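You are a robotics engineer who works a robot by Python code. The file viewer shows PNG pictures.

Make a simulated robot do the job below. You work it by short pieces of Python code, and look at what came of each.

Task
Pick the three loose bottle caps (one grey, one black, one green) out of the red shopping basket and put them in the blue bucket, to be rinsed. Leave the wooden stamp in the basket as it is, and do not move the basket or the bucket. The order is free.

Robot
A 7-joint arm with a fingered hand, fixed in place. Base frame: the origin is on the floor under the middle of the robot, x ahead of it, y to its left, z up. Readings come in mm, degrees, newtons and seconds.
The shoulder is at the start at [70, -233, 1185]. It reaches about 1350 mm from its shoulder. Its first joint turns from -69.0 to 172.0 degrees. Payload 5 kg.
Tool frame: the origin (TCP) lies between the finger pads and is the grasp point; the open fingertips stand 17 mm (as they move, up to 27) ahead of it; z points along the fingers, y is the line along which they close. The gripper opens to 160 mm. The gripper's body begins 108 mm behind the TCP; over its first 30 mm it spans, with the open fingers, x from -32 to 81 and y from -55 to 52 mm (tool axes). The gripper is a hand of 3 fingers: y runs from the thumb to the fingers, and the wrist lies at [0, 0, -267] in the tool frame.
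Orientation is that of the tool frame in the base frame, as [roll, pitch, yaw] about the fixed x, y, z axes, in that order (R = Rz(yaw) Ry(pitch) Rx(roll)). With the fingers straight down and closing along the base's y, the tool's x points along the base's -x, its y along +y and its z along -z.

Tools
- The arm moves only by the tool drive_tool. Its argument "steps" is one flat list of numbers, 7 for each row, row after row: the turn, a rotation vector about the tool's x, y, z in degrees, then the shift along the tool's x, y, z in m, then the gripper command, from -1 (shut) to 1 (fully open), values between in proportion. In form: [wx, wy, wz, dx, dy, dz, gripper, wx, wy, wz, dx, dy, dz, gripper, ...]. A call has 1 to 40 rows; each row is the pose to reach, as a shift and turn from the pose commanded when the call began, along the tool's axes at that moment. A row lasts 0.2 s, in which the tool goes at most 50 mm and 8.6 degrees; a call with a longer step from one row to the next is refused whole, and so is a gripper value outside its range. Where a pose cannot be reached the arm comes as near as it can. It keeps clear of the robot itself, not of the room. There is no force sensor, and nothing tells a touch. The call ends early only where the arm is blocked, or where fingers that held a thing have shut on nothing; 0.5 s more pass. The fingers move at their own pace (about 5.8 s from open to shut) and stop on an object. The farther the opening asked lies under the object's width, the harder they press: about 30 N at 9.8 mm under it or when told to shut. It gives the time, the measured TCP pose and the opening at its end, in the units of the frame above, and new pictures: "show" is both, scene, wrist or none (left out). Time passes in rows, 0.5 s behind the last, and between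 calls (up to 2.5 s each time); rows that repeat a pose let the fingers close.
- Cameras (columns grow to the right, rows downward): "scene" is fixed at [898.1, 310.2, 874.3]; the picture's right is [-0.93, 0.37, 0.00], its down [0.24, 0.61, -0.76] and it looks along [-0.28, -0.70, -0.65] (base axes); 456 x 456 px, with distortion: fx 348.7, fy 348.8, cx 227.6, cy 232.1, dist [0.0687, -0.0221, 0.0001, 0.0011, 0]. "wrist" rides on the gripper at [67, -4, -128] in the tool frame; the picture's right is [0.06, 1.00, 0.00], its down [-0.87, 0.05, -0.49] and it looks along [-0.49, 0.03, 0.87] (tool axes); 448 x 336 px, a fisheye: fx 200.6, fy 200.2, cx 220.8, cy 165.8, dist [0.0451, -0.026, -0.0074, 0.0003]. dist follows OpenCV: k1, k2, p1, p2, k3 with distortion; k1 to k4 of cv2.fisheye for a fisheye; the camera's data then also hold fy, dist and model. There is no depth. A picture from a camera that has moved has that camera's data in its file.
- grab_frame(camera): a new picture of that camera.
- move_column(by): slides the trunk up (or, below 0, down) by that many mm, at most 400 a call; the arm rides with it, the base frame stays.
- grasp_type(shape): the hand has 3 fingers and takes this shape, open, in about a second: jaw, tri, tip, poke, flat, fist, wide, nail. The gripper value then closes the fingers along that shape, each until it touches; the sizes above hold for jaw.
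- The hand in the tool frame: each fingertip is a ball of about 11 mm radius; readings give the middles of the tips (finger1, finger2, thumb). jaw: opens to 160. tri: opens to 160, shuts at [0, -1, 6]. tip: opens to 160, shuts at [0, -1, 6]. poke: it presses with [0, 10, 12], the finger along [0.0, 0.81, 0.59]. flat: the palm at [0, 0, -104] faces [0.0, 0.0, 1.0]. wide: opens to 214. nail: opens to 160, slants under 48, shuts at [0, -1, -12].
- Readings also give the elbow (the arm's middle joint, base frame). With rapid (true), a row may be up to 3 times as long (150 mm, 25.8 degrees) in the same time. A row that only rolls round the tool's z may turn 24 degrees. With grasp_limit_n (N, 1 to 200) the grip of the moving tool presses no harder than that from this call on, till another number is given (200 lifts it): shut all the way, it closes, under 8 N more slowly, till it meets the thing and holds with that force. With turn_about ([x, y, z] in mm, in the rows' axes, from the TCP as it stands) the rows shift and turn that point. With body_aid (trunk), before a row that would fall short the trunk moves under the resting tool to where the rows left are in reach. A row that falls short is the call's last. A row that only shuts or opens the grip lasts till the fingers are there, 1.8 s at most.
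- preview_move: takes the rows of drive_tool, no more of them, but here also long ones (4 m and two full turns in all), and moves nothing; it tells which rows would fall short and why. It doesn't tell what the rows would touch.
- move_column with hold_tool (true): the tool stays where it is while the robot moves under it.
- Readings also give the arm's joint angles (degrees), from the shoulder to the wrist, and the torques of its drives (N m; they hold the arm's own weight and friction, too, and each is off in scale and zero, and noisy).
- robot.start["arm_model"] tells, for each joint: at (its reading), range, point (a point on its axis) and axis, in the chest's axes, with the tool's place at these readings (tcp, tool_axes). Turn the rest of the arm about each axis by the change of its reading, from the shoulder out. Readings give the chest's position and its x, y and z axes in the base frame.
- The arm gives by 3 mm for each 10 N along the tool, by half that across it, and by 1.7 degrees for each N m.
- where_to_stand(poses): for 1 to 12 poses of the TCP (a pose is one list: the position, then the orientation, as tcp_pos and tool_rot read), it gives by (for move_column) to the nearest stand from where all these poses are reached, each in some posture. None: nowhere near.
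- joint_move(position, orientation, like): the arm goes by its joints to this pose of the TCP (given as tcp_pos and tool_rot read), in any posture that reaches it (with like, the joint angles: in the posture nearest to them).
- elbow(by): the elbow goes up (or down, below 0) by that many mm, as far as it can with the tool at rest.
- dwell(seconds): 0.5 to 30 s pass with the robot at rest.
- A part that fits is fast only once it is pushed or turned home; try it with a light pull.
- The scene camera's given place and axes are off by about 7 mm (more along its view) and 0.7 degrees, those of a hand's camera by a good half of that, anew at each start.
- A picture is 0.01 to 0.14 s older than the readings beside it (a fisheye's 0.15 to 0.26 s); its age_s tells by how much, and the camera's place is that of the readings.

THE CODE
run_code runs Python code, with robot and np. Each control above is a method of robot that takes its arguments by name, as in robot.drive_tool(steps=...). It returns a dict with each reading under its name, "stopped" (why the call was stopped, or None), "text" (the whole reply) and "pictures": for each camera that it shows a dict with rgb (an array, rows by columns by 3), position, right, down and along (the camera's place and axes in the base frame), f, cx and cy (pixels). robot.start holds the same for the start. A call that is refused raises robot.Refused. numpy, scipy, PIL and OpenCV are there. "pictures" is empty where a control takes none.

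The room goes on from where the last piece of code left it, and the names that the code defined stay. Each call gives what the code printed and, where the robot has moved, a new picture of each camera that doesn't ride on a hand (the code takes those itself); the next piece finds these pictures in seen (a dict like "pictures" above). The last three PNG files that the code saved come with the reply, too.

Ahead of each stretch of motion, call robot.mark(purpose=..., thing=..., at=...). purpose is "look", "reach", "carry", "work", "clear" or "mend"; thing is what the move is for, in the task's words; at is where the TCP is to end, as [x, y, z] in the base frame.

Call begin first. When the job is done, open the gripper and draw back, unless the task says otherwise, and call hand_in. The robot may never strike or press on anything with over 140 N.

Request:
begin()

```text
The code runs in /workdir/runs/start0.
time: 0.0
tcp_pos: [564.5, -169.2, 538.9]
tool_rot: [179.9, -0.1, -180.0]
gripper_width: 160.0
shape: jaw
fingertips: [[15.2, 89.4, 7.4], [-15.1, 89.5, 7.0], [0.2, -91.2, 5.4]]
joint angles: [-2.4, 1.4, -8.6, 117.8, 2.2, -115.1, -83.3]
joint torques: [23.59, -1.16, 1.56, 19.16, -0.02, 0.16, 0.06]
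elbow: [85.7, -244.0, 623.3]
trunk travel left (down, up): [-575.0, 365.0]
chest position: [2.9, -3.1, 1184.3]
chest axes: [[1.0, 0.0, -0.0021], [0.0, 1.0, 0.0024], [0.0021, -0.0024, 1.0]]
at 0 s; pictures: scene
```

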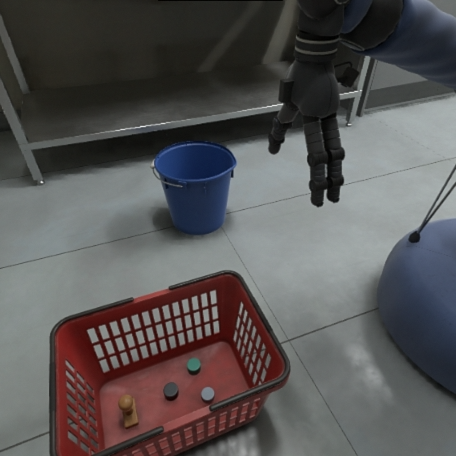

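```python
from PIL import Image
import cv2
print(robot.start.keys())
print(robot.start['arm_model'])
s=robot.grab_frame(camera='scene'); w=robot.grab_frame(camera='wrist')
S=s['pictures']['scene']; W=w['pictures']['wrist']
print({k:v for k,v in S.items() if k!='rgb'});print({k:v for k,v in W.items() if k!='rgb'})
Image.fromarray(S['rgb']).resize((1368,1368),Image.LANCZOS).save('s.png')
Image.fromarray(W['rgb']).resize((1344,1008),Image.LANCZOS).save('w.png')
```

```text
dict_keys(['stopped', 'text', 'time', 'tcp_pos', 'tool_rot', 'gripper_width', 'shape', 'fingertips', 'joint angles', 'joint torques', 'elbow', 'trunk travel left (down, up)', 'chest position', 'chest axes', 'pictures', 'arm_model'])
{'at': [-2.43, 1.38, -8.65, 117.79, 2.2, -115.15, -83.31], 'range': [[-66.0, 170.0], [-23.0, 147.0], [-147.0, 147.0], [2.0, 144.0], [-84.0, 84.0], [-115.0, 115.0], [-172.0, 172.0]], 'point': [[67.5, -142.5, 1.0], [67.5, -230.4, 1.2], [60.7, -234.9, -167.1], [82.1, -239.6, -561.4], [476.7, -176.2, -414.4], [561.3, -166.2, -374.1], [561.5, -166.3, -429.1]], 'axis': [[0.0, -1.0, 0.0024], [-0.9992, 0.0001, 0.0404], [-0.0404, -0.0265, -0.9988], [0.1512, -0.9883, 0.0201], [0.4248, 0.0466, -0.9041], [0.1168, -0.9932, 0.0037], [0.003, -0.0033, -1.0]], 'slides': [False, False, False, False, False, False, False], 'tcp': [562.1, -167.0, -640.9], 'tool_axes': [[-1.0, -0.0002, -0.003], [-0.0002, 1.0, -0.0033], [0.003, -0.0033, -1.0]]}
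{'position': array([898.1, 310.2, 874.3]), 'right': array([-0.9303,  0.3669,  0.    ]), 'down': array([ 0.2401,  0.6088, -0.7562]), 'along': array([-0.2774, -0.7034, -0.6544]), 'f': 348.7, 'cx': 227.6, 'cy': 232.1, 'fy': 348.8, 'dist': array([ 0.0687, -0.0221,  0.0001,  0.0011,  0.    ]), 'model': 'radial', 'age_s': 0.085}
{'position': array([ 498.6, -174.4,  668.6]), 'right': array([-6.27e-02,  9.98e-01,  8.00e-04]), 'down': array([0.8701, 0.0543, 0.4899]), 'along': array([ 0.4889,  0.0315, -0.8718]), 'f': 200.6, 'cx': 220.8, 'cy': 165.8, 'fy': 200.2, 'dist': array([ 0.0451, -0.026 , -0.0074,  0.0003]), 'model': 'fisheye', 'age_s': 0.185}
at 0 s; pictures: s.png, w.png
```

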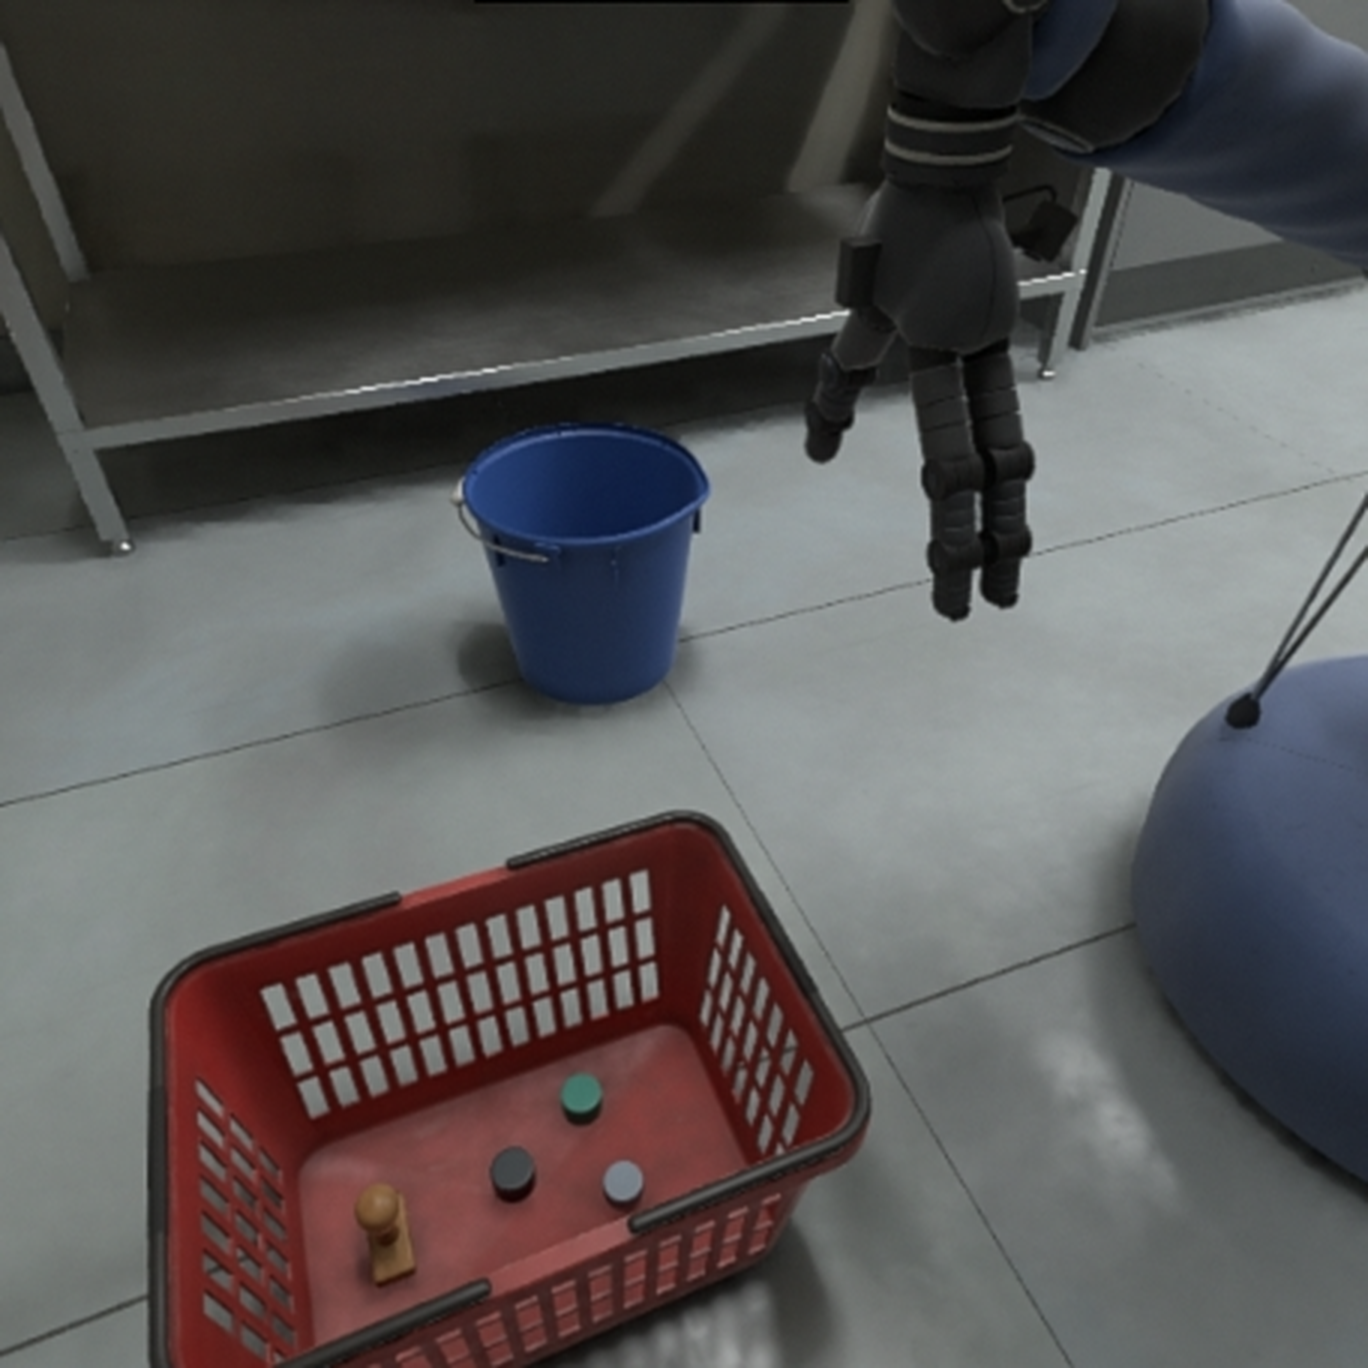

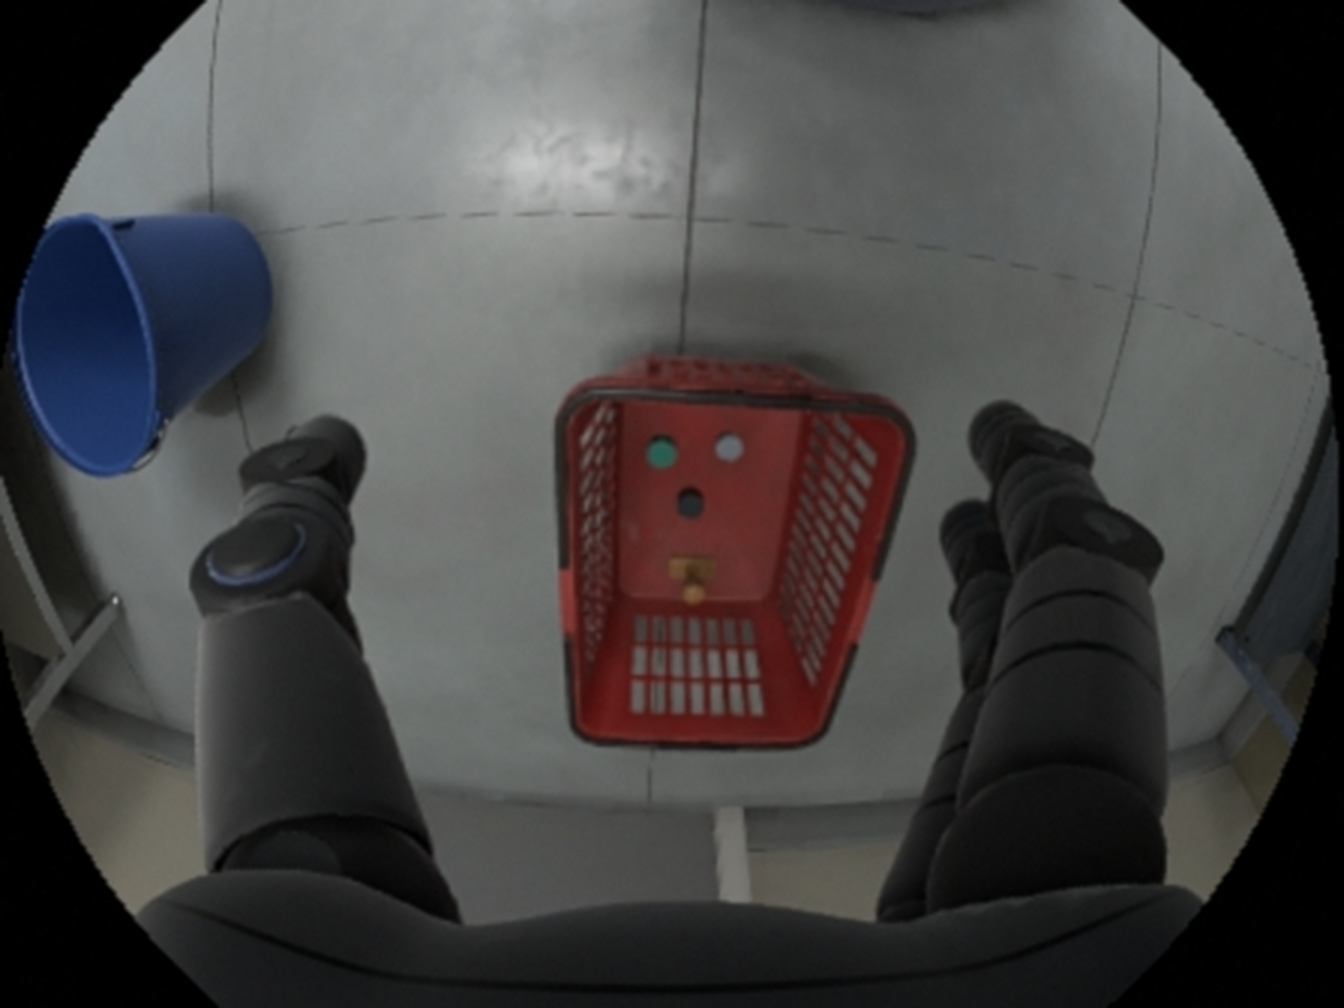

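```python
from scipy.spatial.transform import Rotation as Rot
def ray(P,u,v):
    K=np.array([[P['f'],0,P['cx']],[0,P.get('fy',P['f']),P['cy']],[0,0,1.]])
    p=np.array([[[u,v]]],float)
    if P['model']=='fisheye': n=cv2.fisheye.undistortPoints(p,K,np.array(P['dist'],float))[0,0]
    else: n=cv2.undistortPoints(p,K,np.array(P['dist'],float))[0,0]
    d=n[0]*np.array(P['right'])+n[1]*np.array(P['down'])+np.array(P['along'])
    return np.array(P['position'],float),d/np.linalg.norm(d)
def proj(P,X):
    X=np.atleast_2d(np.array(X,float))-P['position']
    c=np.stack([X@P['right'],X@P['down'],X@P['along']],1)
    K=np.array([[P['f'],0,P['cx']],[0,P.get('fy',P['f']),P['cy']],[0,0,1.]])
    if P['model']=='fisheye': r=cv2.fisheye.projectPoints(c[None],np.zeros(3),np.zeros(3),K,np.array(P['dist'],float))[0]
    else: r=cv2.projectPoints(c,np.zeros(3),np.zeros(3),K,np.array(P['dist'],float))[0]
    return r.reshape(-1,2)
def onz(P,u,v,z):
    o,d=ray(P,u,v); return o+d*(z-o[2])/d[2]
def tri(*obs):
    A=np.zeros((3,3));b=np.zeros(3);R=[]
    for P,u,v in obs:
        o,d=ray(P,u,v);M=np.eye(3)-np.outer(d,d);A+=M;b+=M@o;R.append((o,M))
    x=np.linalg.solve(A,b);return x,[float(np.linalg.norm(M@(x-o))) for o,M in R]
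def crop(P,u0,v0,u1,v1,k,name):
    im=Image.fromarray(P['rgb'][v0:v1,u0:u1]).resize(((u1-u0)*k,(v1-v0)*k),Image.BICUBIC); im.save(name); return im
f3=lambda u,v:((u+.5)/3-.5,(v+.5)/3-.5)
np.set_printoptions(precision=1,suppress=True)
for n,a,b in [('green',(581,1092),(661,452)),('grey',(623,1181),(729,447)),('black',(512,1168),(690,504)),('stamp',(378,1205),(694,594)),
 ('h1',(512,863),(565,568)),('h2',(398,899),(568,634)),('h3',(634,1224),(876,579)),('h4',(488,1286),(853,646))]:
    print(n,*tri((S,*f3(*a)),(W,*f3(*b))), onz(S,*f3(*a),15), onz(W,*f3(*b),15))
crop(S,90,330,250,440,8,'a.png');crop(W,180,110,315,260,7,'b.png');crop(S,140,130,250,245,8,'c.png')
```

```text
green [ 806.6 -159.5    9.6] [3.0341782967012505, 3.03417829670145] [ 809.1 -159.1   15. ] [ 801.7 -157.7   15. ]
grey [796.8 -77.    4.1] [2.583490801575871, 2.5834908015756466] [799.8 -74.1  15. ] [789.8 -77.   15. ]
black [ 878.3 -118.6    7.4] [3.4272462515854007, 3.4272462515856033] [ 880.8 -117.6   15. ] [ 871.1 -117.    15. ]
stamp [ 980.8 -105.2   59. ] [1.6875877413284341, 1.6875877413281606] [ 986.4 -129.2   15. ] [1013.9  -99.1   15. ]
h1 [ 824.6 -244.3  229.2] [1.7263272484289804, 1.7263272484292491] [ 801.3 -431.    15. ] [ 981.1 -276.5   15. ]
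h2 [ 913.6 -246.1  222.4] [3.2836472658965983, 3.283647265896478] [ 920.8 -427.9   15. ] [1101.5 -275.8   15. ]
h3 [824.3  48.3 226.6] [2.473413274320687, 2.4734132743208916] [802.4 -39.7  15. ] [977. 157.  15.]
h4 [912.5  48.  225.1] [1.9026261147487256, 1.9026261147486505] [918.9 -38.9  15. ] [1106.   154.9   15. ]
at 0 s; pictures: a.png, b.png, c.png
```

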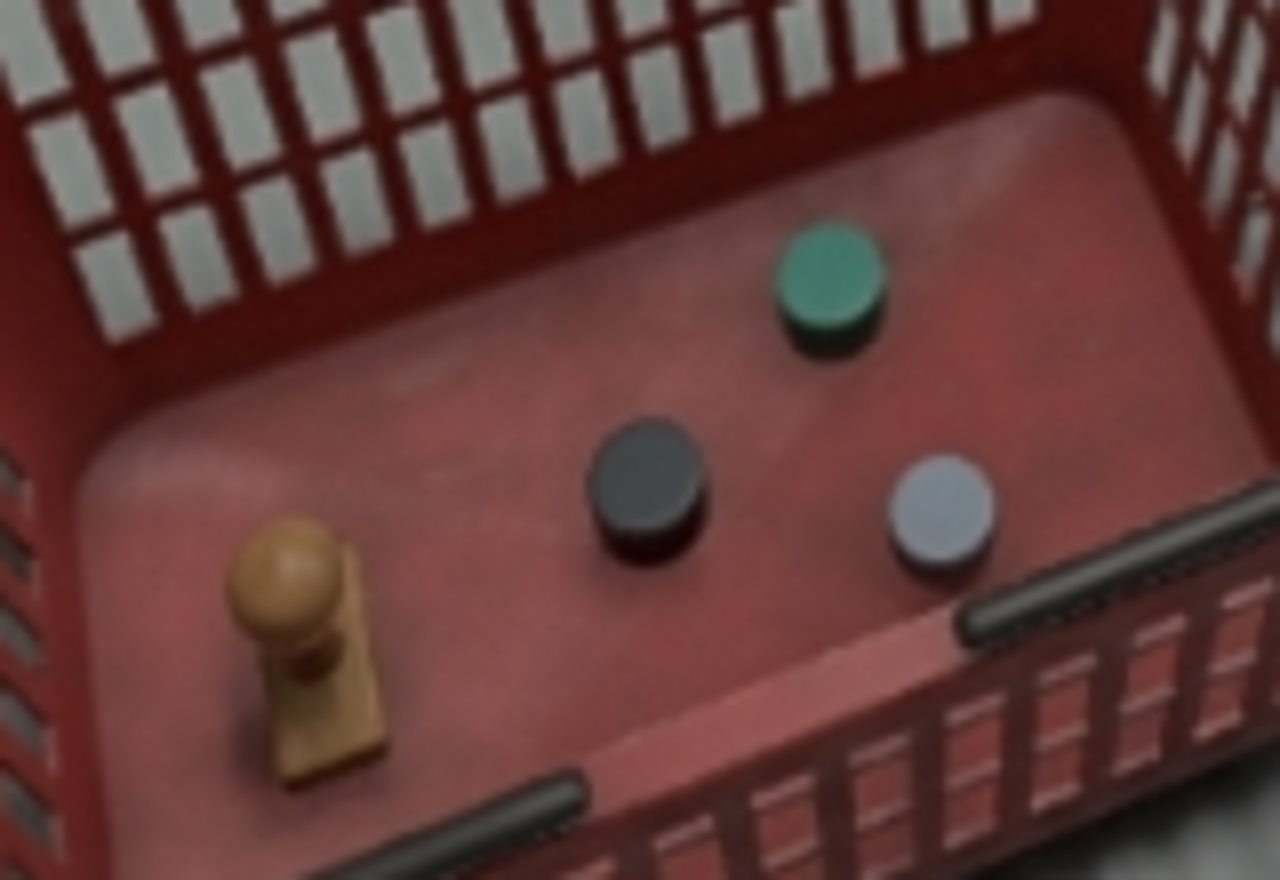

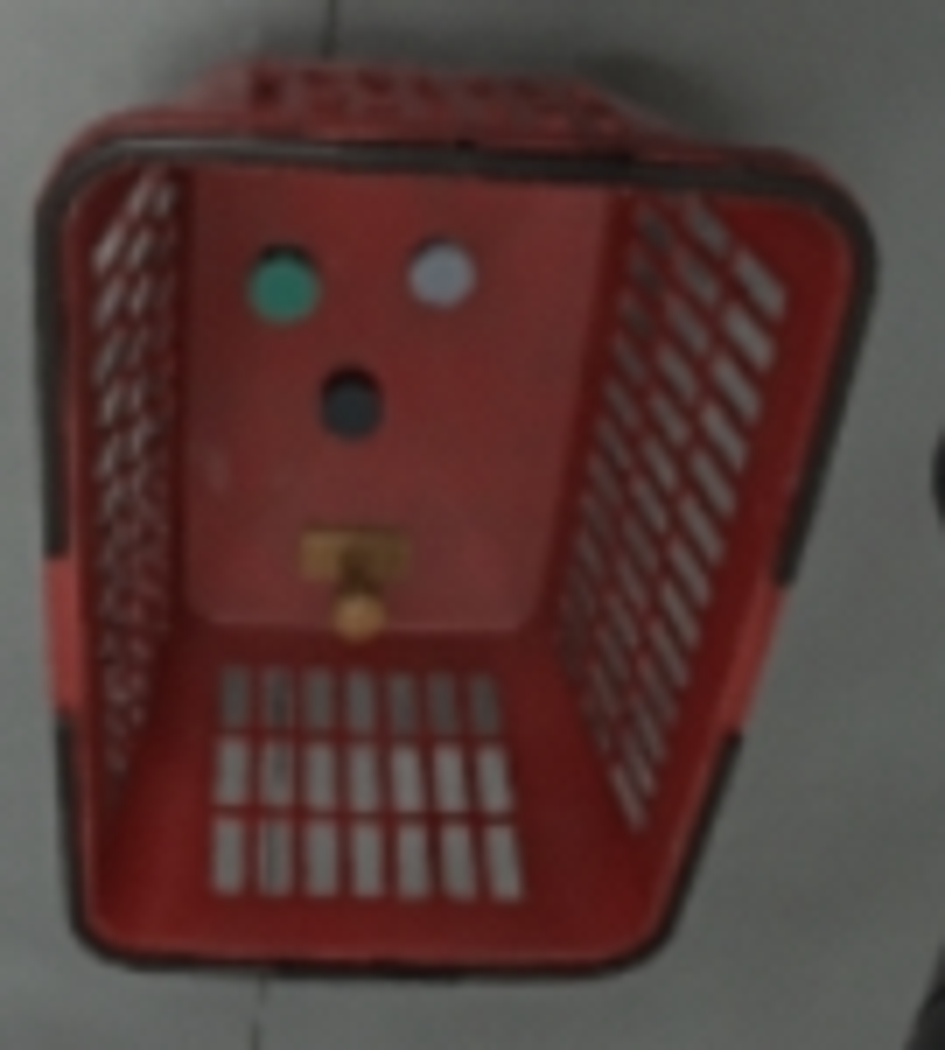

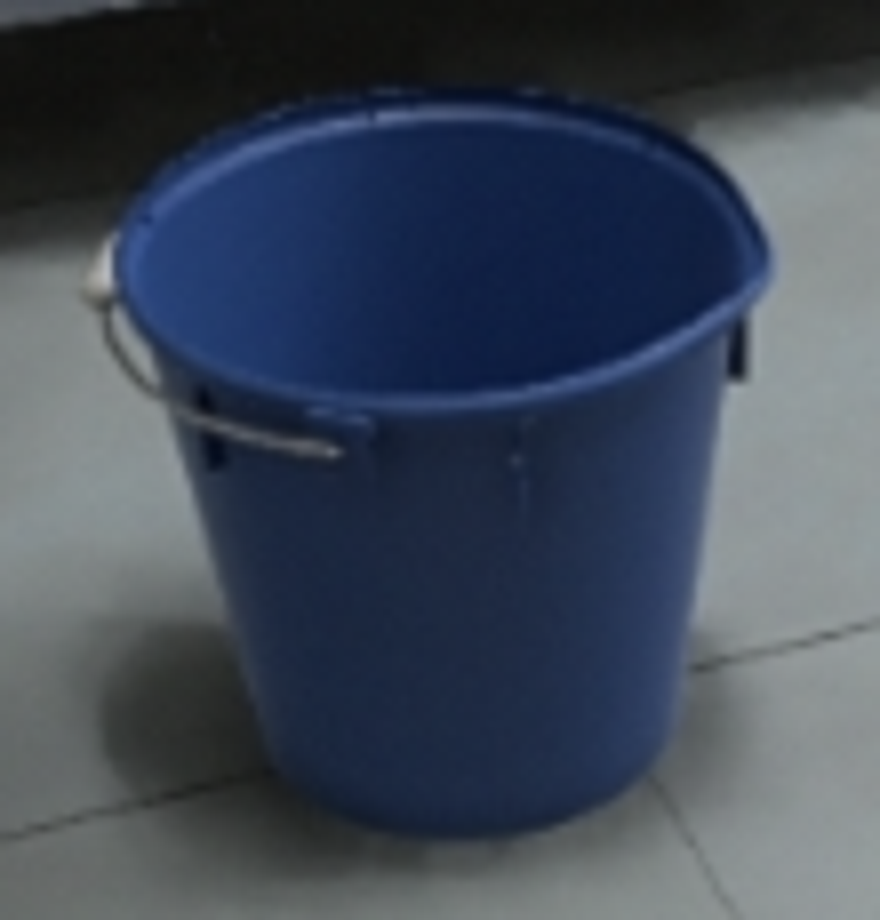

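```python
from scipy.optimize import least_squares
cs=lambda u,v,u0,v0,k:((u+.5)/k-.5+u0,(v+.5)/k-.5+v0)
rimS=[cs(u,v,140,130,8) for u,v in [(120,265),(150,330),(220,375),(330,400),(450,403),(560,385),(660,350),(700,160),(600,110),(470,92),(340,100),(230,140),(155,200)]]
rimW=[f3(u,v) for u,v in [(75,217),(103,222),(128,265),(147,330),(155,400),(148,445),(110,472),(70,458),(40,415),(22,340),(24,280),(45,232)]]
def res(p):
    r=[]
    for P,L in((S,rimS),(W,rimW)):
        for u,v in L:
            x=onz(P,u,v,p[2]); r.append(np.hypot(x[0]-p[0],x[1]-p[1])-p[3])
    return r
o=least_squares(res,[600,-700,250,130]);print(o.x,np.array(o.fun))
print('bucket base',[onz(S,*cs(u,v,140,130,8),0) for u,v in [(270,760),(330,815),(460,838),(600,810),(675,730)]])
print('bucket base W',[onz(W,*f3(u,v),0) for u,v in [(235,220),(262,250),(272,295),(260,340)]])
print('rim S',[onz(S,*f3(u,v),232) for u,v in [(690,815),(725,840),(790,955),(855,1075),(850,1135),(160,1000),(157,1200),(157,1350),(190,965)]])
print('rim W',[onz(W,*cs(u,v,180,110,7),232) for u,v in [(50,230),(130,150),(450,160),(780,185),(865,270),(680,900),(620,965),(380,968),(130,960),(78,900)]])
print('floor S',[onz(S,*cs(u,v,90,330,8),4) for u,v in [(1040,95),(1120,130),(1270,450),(600,240),(160,410),(80,490),(110,860)]])
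print('floor W',[onz(W,*cs(u,v,180,110,7),4) for u,v in [(195,180),(190,590),(220,625),(510,630),(545,595),(612,200)]])
for n,pts in [('green',[(778,278),(886,272),(832,222),(830,328)]),('grey',[(889,512),(996,508),(942,455),(942,566)]),('black',[(588,480),(706,472),(648,417),(645,535)])]:
    q=[onz(S,*cs(u,v,90,330,8),18) for u,v in pts];print(n,np.mean(q,0),np.linalg.norm(q[0]-q[1]),np.linalg.norm(q[2]-q[3]))
print('tile x', tri((S,*f3(867,1021)),(W,*f3(692,218))), onz(S,*f3(867,1021),0),onz(W,*f3(692,218),0))
print('table leg',onz(S,*f3(122,550),0),onz(S,*f3(1046,376),0))
for yaw in (180,90,-90,135,-135):
  print(yaw,robot.where_to_stand(poses=[[805,-158,20,180,0,yaw],[795,-76,20,180,0,yaw],[876,-117,20,180,0,yaw],[805,-158,330,180,0,yaw],[620,-700,330,180,0,yaw],[620,-700,80,180,0,yaw]])['text'])
```

```text
[ 600.4 -751.1  261.5  135.5] [  6.8   5.7   3.9  -1.4  -4.9  -7.2  -5.7  -2.    4.    7.2  11.7   7.3
   3.5   4.5  11.5   3.9  -2.5  -0.9   2.   -3.8  -4.4 -12.4 -19.8  -8.4
   1.2]
bucket base [array([ 709.1, -749.8,    0. ]), array([ 693.1, -699. ,    0. ]), array([ 640.2, -660.2,    0. ]), array([ 571.4, -655. ,    0. ]), array([ 515.9, -698.8,    0. ])]
bucket base W [array([ 511.1, -704.6,    0. ]), array([ 554.6, -663.8,    0. ]), array([ 613.3, -655. ,    0. ]), array([ 671.5, -684.5,    0. ])]
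rim S [array([ 675.8, -239.5,  232. ]), array([ 659.6, -203.8,  232. ]), array([659.1, -85.4, 232. ]), array([660.4,  13.8, 232. ]), array([682.8,  48. , 232. ]), array([1081.6, -215.3,  232. ]), array([1084.1,  -71.1,  232. ]), array([1084.2,   12.6,  232. ]), array([1061.8, -237.8,  232. ])]
rim W [array([ 684.9, -243.2,  232. ]), array([ 654.9, -216.4,  232. ]), array([ 651.8, -111.1,  232. ]), array([651. ,   4.3, 232. ]), array([679.9,  43.9, 232. ]), array([1013.5,   48.7,  232. ]), array([1064.7,   29.6,  232. ]), array([1067.5,  -92.8,  232. ]), array([1069.7, -216.7,  232. ]), array([1025.1, -241. ,  232. ])]
floor S [array([ 720.9, -200.5,    4. ]), array([ 699.9, -177.9,    4. ]), array([697. , -58.8,   4. ]), array([ 875.7, -204.6,    4. ]), array([1017.4, -200.9,    4. ]), array([1043. , -184.6,    4. ]), array([1045.2,  -75.8,    4. ])]
floor W [array([ 750.8, -205.2,    4. ]), array([1008.7, -200.4,    4. ]), array([1034.2, -181.7,    4. ]), array([1028.4,   -5.1,    4. ]), array([1000.5,   12.1,    4. ]), array([746.8,   8.3,   4. ])]
green [ 809.2 -156.8   18. ] 34.90610413865702 36.10283641632758
grey [800.1 -72.8  18. ] 32.396975107740175 32.88883066300914
black [ 880.6 -116.1   18. ] 35.78595165874142 35.81737270766759
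tile x (array([ 531.2, -142. ,  -12.6]), [1.8850461561944538, 1.885046156194619]) [ 537.9 -136.7    0. ] [ 529.2 -141.4    0. ]
table leg [ 1185.6 -1250.7     0. ] [ -473.9 -1257.      0. ]
180 by: -500.0
90 by: -500.0
-90 by: -500.0
135 by: -500.0
-135 by: -500.0
at 0 s; pictures: scene
```

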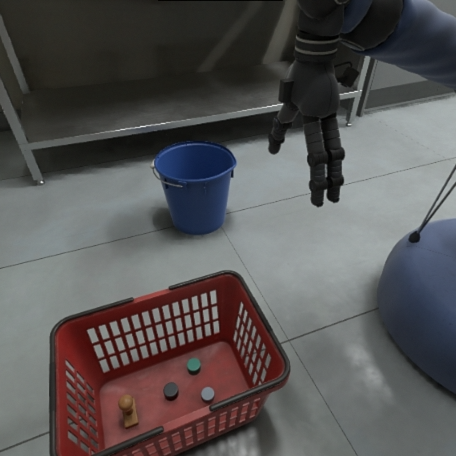

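```python
AM=robot.start['arm_model']; q0=np.array(AM['at']); PT=np.array(AM['point']); AX=np.array(AM['axis']); AX/=np.linalg.norm(AX,axis=1)[:,None]
RNG=np.array(AM['range'])
def fk(q,chest,cax=None):
    R=np.eye(3);t=np.zeros(3);pts=[]
    for i in range(7):
        pts.append(R@PT[i]+t)
        Ri=Rot.from_rotvec(AX[i]*np.radians(q[i]-q0[i])).as_matrix()
        t=R@(PT[i]-Ri@PT[i])+t; R=R@Ri
    pts.append(R@np.array(AM['tcp'])+t)
    C=np.array(robot.start['chest axes']).T if cax is None else np.array(cax).T
    return np.array(pts)@C.T+chest, C@R@np.array(AM['tool_axes']).T
ch0=np.array(robot.start['chest position'])
p,R=fk(q0,ch0);print(p,R)
im=cv2.resize(S['rgb'],None,fx=3,fy=3,interpolation=cv2.INTER_CUBIC)
im=(255*(im/255.)**0.6).astype(np.uint8)
def dr(X,c=(255,255,0)):
    for u,v in proj(S,X): 
        if abs(u)<2000 and abs(v)<2000: cv2.circle(im,(int(u*3+1),int(v*3+1)),3,c,-1)
dr(p[4:]); dr([p[4]+(p[3]-p[4])*t for t in np.linspace(0,1,9)],(0,255,0)); dr([W['position']],(255,0,0))
Rt=Rot.from_euler('xyz',robot.start['tool_rot'],degrees=True).as_matrix()
dr([np.array(robot.start['tcp_pos'])+Rt@np.array(f) for f in robot.start['fingertips']],(255,0,255))
Image.fromarray(im[:700,700:]).resize((1336,1400)).save('a.png')
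def RY(yaw): return Rot.from_euler('xyz',[180,0,yaw],degrees=True).as_matrix()
def ik(pos,Rd,chest,qs,w=0.02):
    def f(q):
        p,R=fk(q,chest); return np.r_[p[-1]-pos,5*np.degrees(Rot.from_matrix(R@Rd.T).as_rotvec()),w*(q-qs)]
    o=least_squares(f,np.clip(qs,RNG[:,0]+.1,RNG[:,1]-.1),bounds=(RNG[:,0],RNG[:,1]));return o.x,np.linalg.norm(o.fun[:6])
for dz in (-220,-260,-300,-400,-500):
    for n,pos,yaw in [('grey',[797,-76,25],180),('black',[876,-117,25],180),('green',[805,-158,25],110),('bucket',[608,-752,50],130)]:
        ch=ch0+[0,0,dz];q,e=ik(np.array(pos),RY(yaw),ch,q0);p,_=fk(q,ch);print(dz,n,q,round(e,1),'elbow',p[3],'j5',p[4])
```

```text
[[  70.4 -145.6 1184.8]
 [  70.4 -233.5 1184.8]
 [  63.2 -237.6 1016.5]
 [  83.8 -241.4  622.2]
 [ 478.7 -178.3  768.5]
 [ 563.4 -168.4  808.6]
 [ 563.5 -168.4  753.6]
 [ 563.7 -168.6  541.8]] [[-1. -0.  0.]
 [-0.  1. -0.]
 [-0. -0. -1.]]
-220 grey [ 22.2  -5.2 -10.8  52.3   2.8 -75.1 -80.7] 0.0 elbow [ 316.  -175.2  461.7] j5 [707.1 -90.7 316.1]
-220 black [ 34.1  -4.8  -6.6  33.4   0.7 -67.8 -82.5] 0.0 elbow [ 414.9 -182.6  522.6] j5 [ 789.4 -128.4  327.4]
-220 green [ 23.   -7.3   0.2  51.5  24.3 -73.2 -40.7] 0.0 elbow [ 322.8 -162.2  466.8] j5 [ 720.6 -126.1  319. ]
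-220 bucket [ 16.2  15.4  41.6  56.1  -1.3 -78.3 -82.6] 0.0 elbow [ 246.7 -406.4  459. ] j5 [ 540.1 -689.5  335.9]
-260 grey [ 20.7  -4.8 -11.2  59.2   3.  -80.4 -80.8] 0.0 elbow [ 302.7 -178.8  415. ] j5 [705.2 -90.9 307.4]
-260 black [ 31.   -4.4  -6.8  43.5   1.  -74.8 -82.8] 0.0 elbow [ 390.5 -185.7  464.3] j5 [ 785.7 -128.4  316.5]
-260 green [ 21.5  -6.5  -2.7  58.2  27.2 -78.9 -41.9] 0.0 elbow [ 310.1 -168.2  419.7] j5 [ 719.2 -123.5  310. ]
-260 bucket [ 15.5  14.3  42.   62.4   0.7 -83.4 -84.7] 0.0 elbow [ 241.  -396.9  413.9] j5 [ 541.4 -686.2  327.6]
-300 grey [ 19.8  -4.5 -11.6  65.1   3.1 -85.4 -80.7] 0.0 elbow [ 294.4 -181.8  371. ] j5 [704.3 -91.2 299.4]
-300 black [ 29.2  -4.2  -7.1  51.1   1.2 -80.5 -83. ] 0.0 elbow [ 375.8 -187.7  414.2] j5 [ 783.7 -128.3  307.3]
-300 green [ 20.6  -5.2  -5.8  64.   29.5 -84.4 -42.1] 0.0 elbow [ 302.5 -179.1  374.9] j5 [ 718.1 -122.7  301.1]
-300 bucket [ 15.   13.8  41.9  67.9   2.9 -88.2 -86.6] 0.0 elbow [ 237.4 -391.7  371.1] j5 [ 543.3 -683.5  319.8]
-400 grey [ 19.3  -4.  -12.3  77.1   3.2 -96.7 -80.3] 0.0 elbow [ 289.8 -186.8  268.6] j5 [704.7 -91.8 280.7]
-400 black [ 27.4  -3.9  -7.6  65.    1.7 -92.7 -83.3] 0.0 elbow [ 361.7 -190.8  305.1] j5 [ 782.5 -128.   287.3]
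-400 green [ 20.4  -0.7 -12.7  76.2  31.1 -97.3 -38.7] 0.0 elbow [ 300.4 -218.3  271.3] j5 [ 716.4 -128.   279.9]
-400 bucket [ 14.5  14.4  40.   78.9   8.3 -99.3 -90.3] 0.0 elbow [ 232.8 -396.3  271.1] j5 [ 548.5 -680.5  301.6]
-500 grey [  20.8   -3.9  -12.5   86.1    2.9 -107.2  -79.7] 0.0 elbow [ 303.2 -187.4  174.4] j5 [708.4 -92.1 263.9]
-500 black [  28.2   -3.7   -7.9   74.8    2.1 -103.3  -83.3] 0.0 elbow [ 368.4 -191.9  209.1] j5 [ 784.9 -127.7  270.1]
-500 green [  22.2    2.9  -16.1   85.8   28.  -108.5  -32.8] 0.0 elbow [ 315.8 -251.2  178.6] j5 [ 717.8 -138.2  261.8]
-500 bucket [  14.8   17.    37.5   87.3   11.9 -109.8  -91.7] 0.0 elbow [ 234.5 -420.1  179.8] j5 [ 553.1 -682.4  284.9]
at 0 s; pictures: a.png
```

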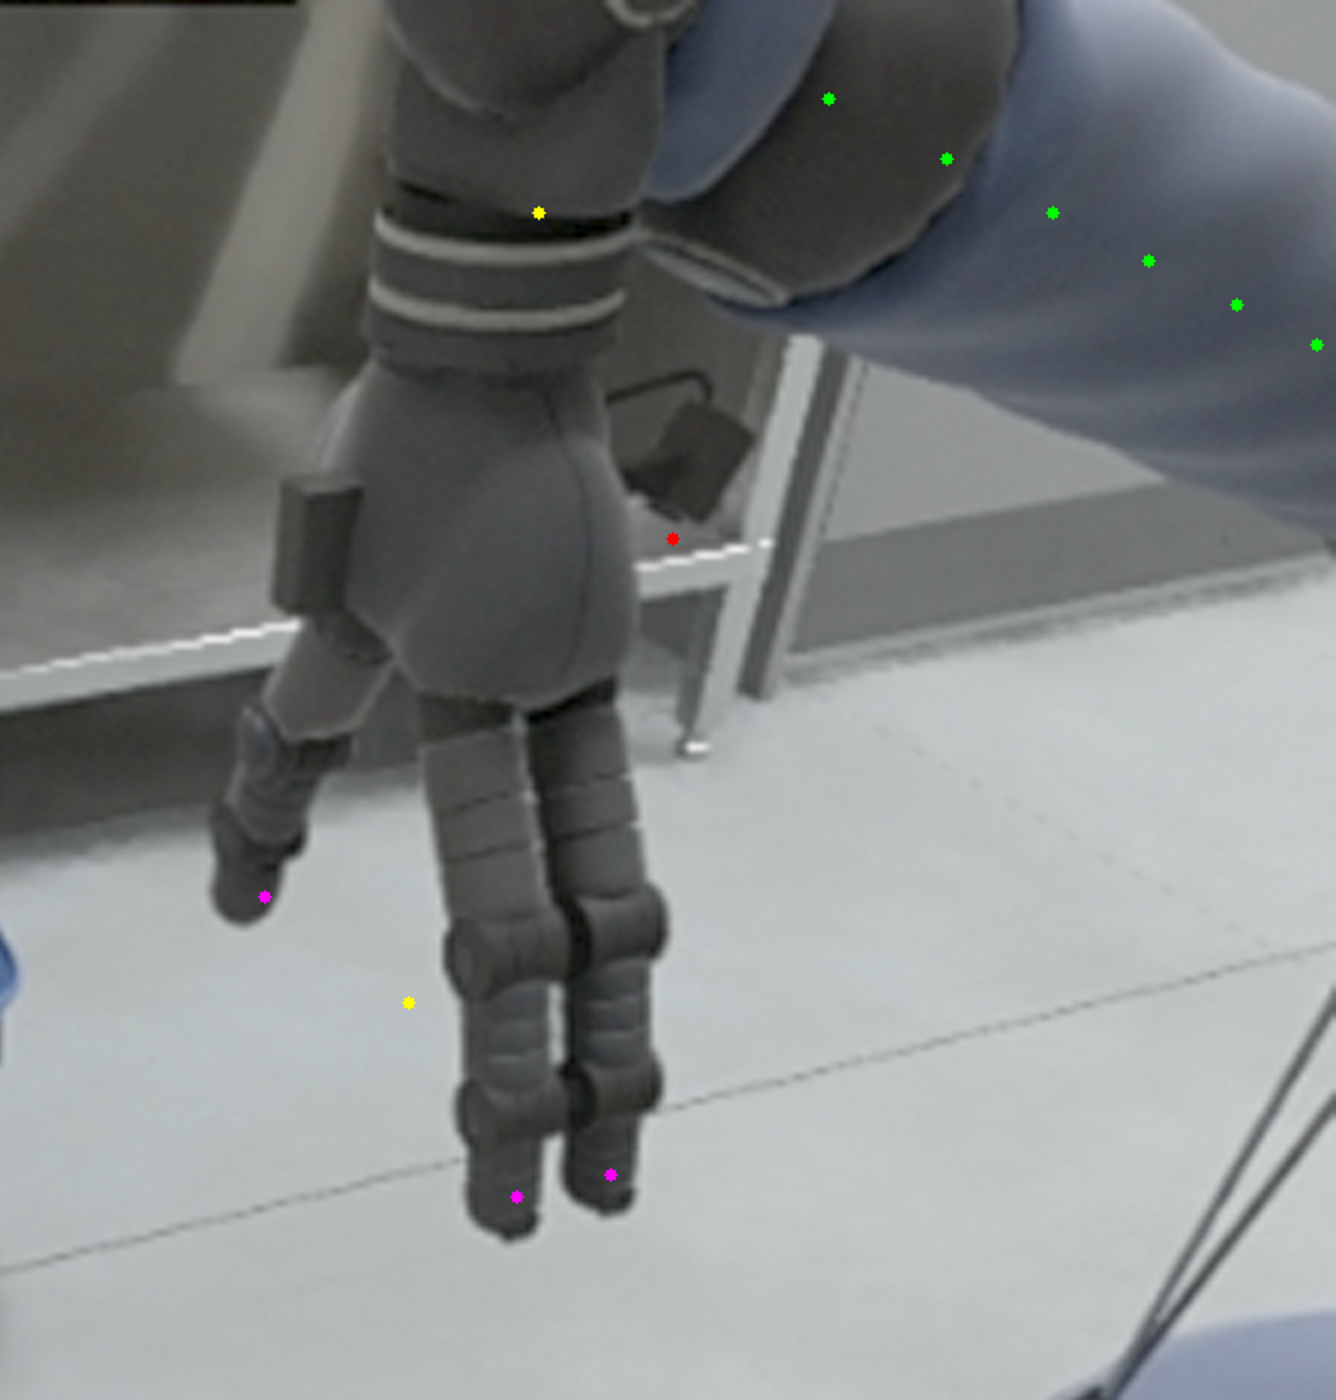

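```python
for pose in [[805,-158,25,180,0,110],[797,-76,25,180,0,180],[876,-117,25,180,0,180],[805,-158,330,180,0,180],[608,-752,330,180,0,130],[608,-752,50,180,0,130]]:
    print(pose,robot.where_to_stand(poses=[pose])['text'])
r=robot.preview_move(steps=[0,0,0,-0.232,0.093,0,0, 0,0,0,-0.232,0.093,0.25,0, 0,0,0,-0.312,0.05,0.25,0, 0,0,0,-0.312,0.05,0.28,0]);print(r)
```

```text
[805, -158, 25, 180, 0, 110] by: -500.0
[797, -76, 25, 180, 0, 180] by: -500.0
[876, -117, 25, 180, 0, 180] by: -500.0
[805, -158, 330, 180, 0, 180] by: -200.0
[608, -752, 330, 180, 0, 130] by: -200.0
[608, -752, 50, 180, 0, 130] by: -500.0
{'stopped': None, 'text': 'every row is in reach\nfingertips at the last pose, as now bent (base frame): [[861.0, -29.0, 254.0], [891.0, -29.0, 254.0], [876.0, -211.0, 256.0]]', 'every row is in reach': '', 'fingertips at the last pose, as now bent (base frame)': [[861.0, -29.0, 254.0], [891.0, -29.0, 254.0], [876.0, -211.0, 256.0]], 'pictures': {}}
at 0 s; pictures: scene
```

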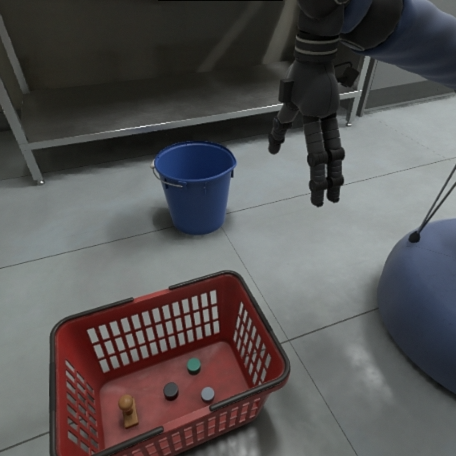

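```python
from scipy.interpolate import BSpline
from scipy.spatial.transform import Slerp
last=robot.start
def pose(r): return np.array(r['tcp_pos'],float),Rot.from_euler('xyz',r['tool_rot'],degrees=True)
def show(r):
    for k in ('stopped','time','tcp_pos','tool_rot','gripper_width','fingertips','joint angles','joint torques','elbow','chest position'): print(k,r.get(k))
G=lambda w:w/80-1
def path(pts,rad):
    # polyline with rounded corners
    pts=[np.array(p,float) for p in pts]; out=[pts[0]]
    for i in range(1,len(pts)-1):
        a,b,c=pts[i-1:i+2]; la,lc=np.linalg.norm(a-b),np.linalg.norm(c-b)
        r=rad[i-1] if hasattr(rad,'__len__') else rad
        ra=min(r,la*(0.95 if i==1 else .5)); rc=min(r,lc*(0.95 if i==len(pts)-2 else .5))
        A=b+(a-b)/la*ra;C=b+(c-b)/lc*rc
        for t in np.linspace(0,1,20): out.append((1-t)**2*A+2*t*(1-t)*b+t*t*C)
    out.append(pts[-1]);out=np.array(out);s=np.r_[0,np.cumsum(np.linalg.norm(np.diff(out,axis=0),axis=1))]
    return out,s
def plan(wps,R1,n,rad=80,turn=(0,1),acc=3,dec=4,start=None):
    p0,R0=pose(last) if start is None else start
    P,s=path([p0]+list(wps),rad)
    i=np.arange(n); v=np.minimum(1,np.minimum((i+.7)/(acc+.7),(n-1-i+.5)/(dec+.5))); f=np.cumsum(v)/v.sum()
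    X=np.stack([np.interp(f*s[-1],s,P[:,k]) for k in range(3)],1)
    t=np.clip((f-turn[0])/(turn[1]-turn[0]),0,1); t=.5*t+.5*t*t*(3-2*t)
    Rs=Slerp([0,1],Rot.concatenate([R0,Rot.from_matrix(R1)]))(t)
    return X,Rs
def rows(X,Rs,g):
    p0,R0=pose(last); g=np.broadcast_to(g,len(X)); o=[]
    for k in range(len(X)): o+=list(np.degrees((R0.inv()*Rs[k]).as_rotvec()))+list(R0.inv().apply(X[k]-p0)/1000)+[g[k]]
    return [float(x) for x in o]
def go(X,Rs,g,**kw):
    global last
    last=robot.drive_tool(steps=rows(X,Rs,g),**kw); show(last); return last
def snap():
    return robot.grab_frame(camera='scene')['pictures']['scene'],robot.grab_frame(camera='wrist')['pictures']['wrist']
for z in (245,230,215):
    print(z,robot.preview_move(steps=rows(*plan([[876,-117,400],[876,-117,z]],RY(180),20),0))['text'])
X,Rs=plan([[797,-76,470],[797,-76,345]],RY(180),16,rad=110)
print(robot.preview_move(steps=rows(X,Rs,G(56)))['text'])
robot.mark(purpose='reach',thing='grey bottle cap',at=[797,-76,345])
go(X,Rs,G(56))
S1,W1=snap();r1=last
crop(W1,0,0,448,336,3,'w.png');crop(S1,0,0,456,456,3,'s.png')
```

```text
245 every row is in reach
fingertips at the last pose, as now bent (base frame): [[861.0, -27.0, 241.0], [891.0, -27.0, 241.0], [876.0, -209.0, 243.0]]
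230 every row is in reach
fingertips at the last pose, as now bent (base frame): [[861.0, -27.0, 226.0], [891.0, -27.0, 226.0], [876.0, -209.0, 228.0]]
215 every row is in reach
fingertips at the last pose, as now bent (base frame): [[861.0, -27.0, 211.0], [891.0, -27.0, 211.0], [876.0, -209.0, 213.0]]
every row is in reach
fingertips at the last pose, as now bent (base frame): [[782.0, 14.0, 340.0], [812.0, 14.0, 340.0], [797.0, -168.0, 343.0]]
stopped None
time 4.2
tcp_pos [795.9, -74.6, 347.2]
tool_rot [180.0, 0.0, -180.0]
gripper_width 57.3
fingertips [[14.3, 39.3, 5.7], [-15.4, 39.3, 6.0], [-0.2, -40.3, 5.0]]
joint angles [19.2, -4.0, -11.9, 68.9, 0.0, -88.3, -77.5]
joint torques [46.88, -6.67, 1.25, 19.88, 0.0, 0.14, 0.01]
elbow [291.3, -187.5, 664.8]
chest position [4.4, -2.4, 1184.8]
at 4 s; pictures: scene, w.png, s.png
```

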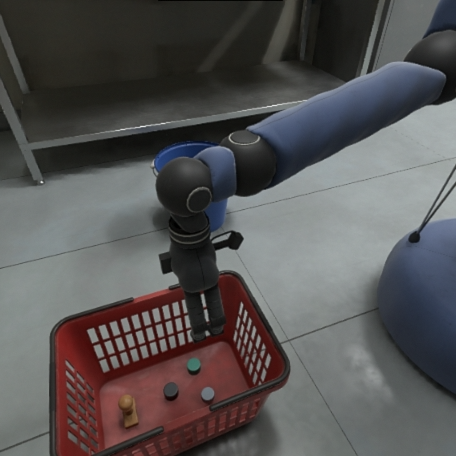

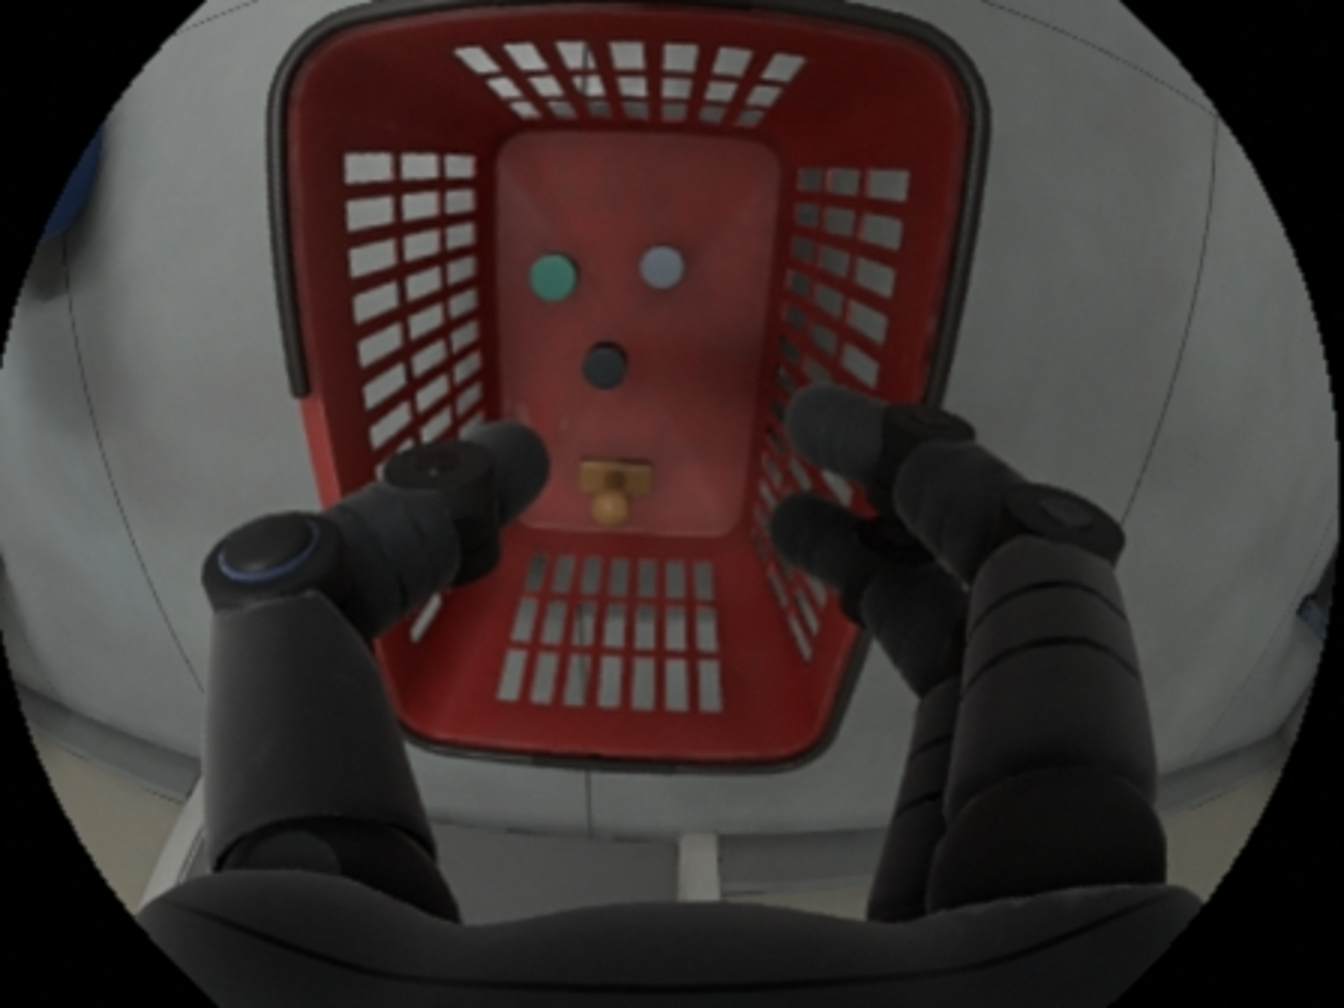

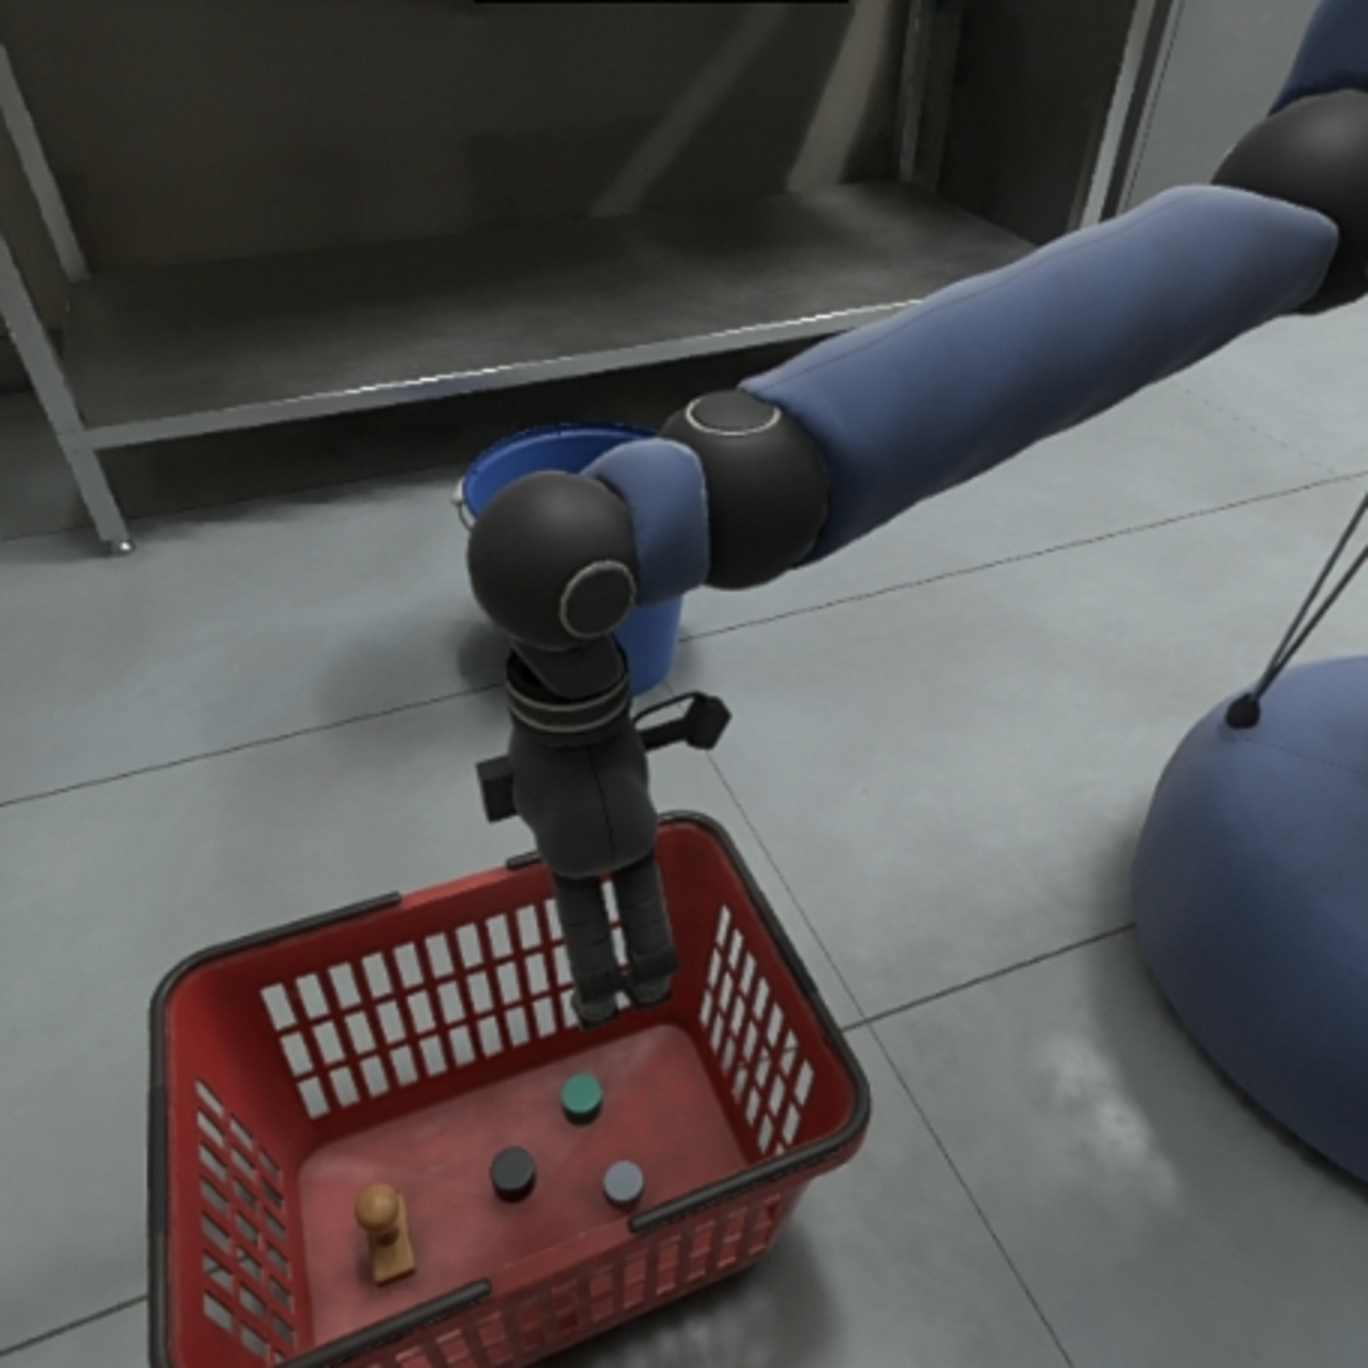

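```python
def toolpt(P,r,u,v,xp):
    p,R=pose(r);o,d=ray(P,u,v);o=R.inv().apply(o-p);d=R.inv().apply(d);return o+d*(xp-o[0])/d[0]
for n,uv,xp in [('thumb knuckle',(265,548),14),('outer',(203,580),12),('thumb dip',(435,463),12),('f knuckle',(1062,510),29),('outer',(1123,540),27),('f dip',(928,420),28)]:
    print(n,toolpt(W1,r1,*f3(*uv),xp))
for n,a,b,c in [('green',(581,1092),(661,452),(553,278)),('grey',(623,1181),(729,447),(662,267)),('black',(512,1168),(690,504),(604,368)),('h1',(512,863),(565,568),(300,393)),('stamp',(378,1205),(694,594),(609,509))]:
    print(n,tri((W,*f3(*b)),(W1,*f3(*c))),tri((S,*f3(*a)),(W1,*f3(*c))),onz(W1,*f3(*c),18))
print('floor',[onz(W1,*f3(u,v),4) for u,v in [(497,200),(497,350),(640,133),(779,200),(772,300),(630,533)]])
print('rim',[onz(W1,*f3(u,v),232) for u,v in [(277,150),(288,300),(975,150),(955,300),(420,10),(870,15)]])
crop(W1,150,30,280,190,7,'w.png')
```

```text
thumb knuckle [ 14.  -65.8 -62. ]
outer [ 12.  -74.7 -69.4]
thumb dip [ 12.  -48.5 -26.5]
f knuckle [ 29.   54.7 -62.5]
outer [ 27.   65.5 -67. ]
f dip [ 28.   46.1 -27.9]
green (array([ 803.4, -159.5,   14.4]), [2.2865645788970452, 2.2865645788969213]) (array([ 807.2, -163.8,    5. ]), [1.1865183523556853, 1.186518352355498]) [ 804.1 -160.8   18. ]
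grey (array([792.5, -77.7,  10.4]), [1.5251412392652013, 1.525141239265147]) (array([796.3, -79.9,  -0.4]), [1.963063077895208, 1.9630630778950595]) [792.1 -79.1  18. ]
black (array([ 875.6, -118.5,   10. ]), [2.4439670860997587, 2.443967086099782]) (array([ 879.7, -121.7,    5.1]), [1.2048896664000759, 1.204889666400305]) [ 874.6 -119.8   18. ]
h1 (array([ 818.1, -242.7,  238.8]), [2.0739020140126785, 2.07390201401274]) (array([ 825.1, -253.4,  223.2]), [1.5762809918699745, 1.5762809918698824]) [ 902.6 -396.6   18. ]
stamp (array([ 967.2, -107.4,   76.6]), [2.0037224699749423, 2.0037224699748233]) (array([ 982.7, -110.2,   53. ]), [0.3819116547218545, 0.38191165472188]) [1003.9 -112.9   18. ]
floor [array([ 745., -208.,    4.]), array([ 866.9, -210. ,    4. ]), array([ 691.8, -101.6,    4. ]), array([734.1,   5.5,   4. ]), array([813.1,   8.8,   4. ]), array([1037. ,  -93.7,    4. ])]
rim [array([ 708. , -249.2,  232. ]), array([ 777.1, -248.4,  232. ]), array([697.2,  44. , 232. ]), array([763.1,  46. , 232. ]), array([ 655.4, -181.9,  232. ]), array([649.9,  -6.9, 232. ])]
at 4 s; pictures: w.png
```

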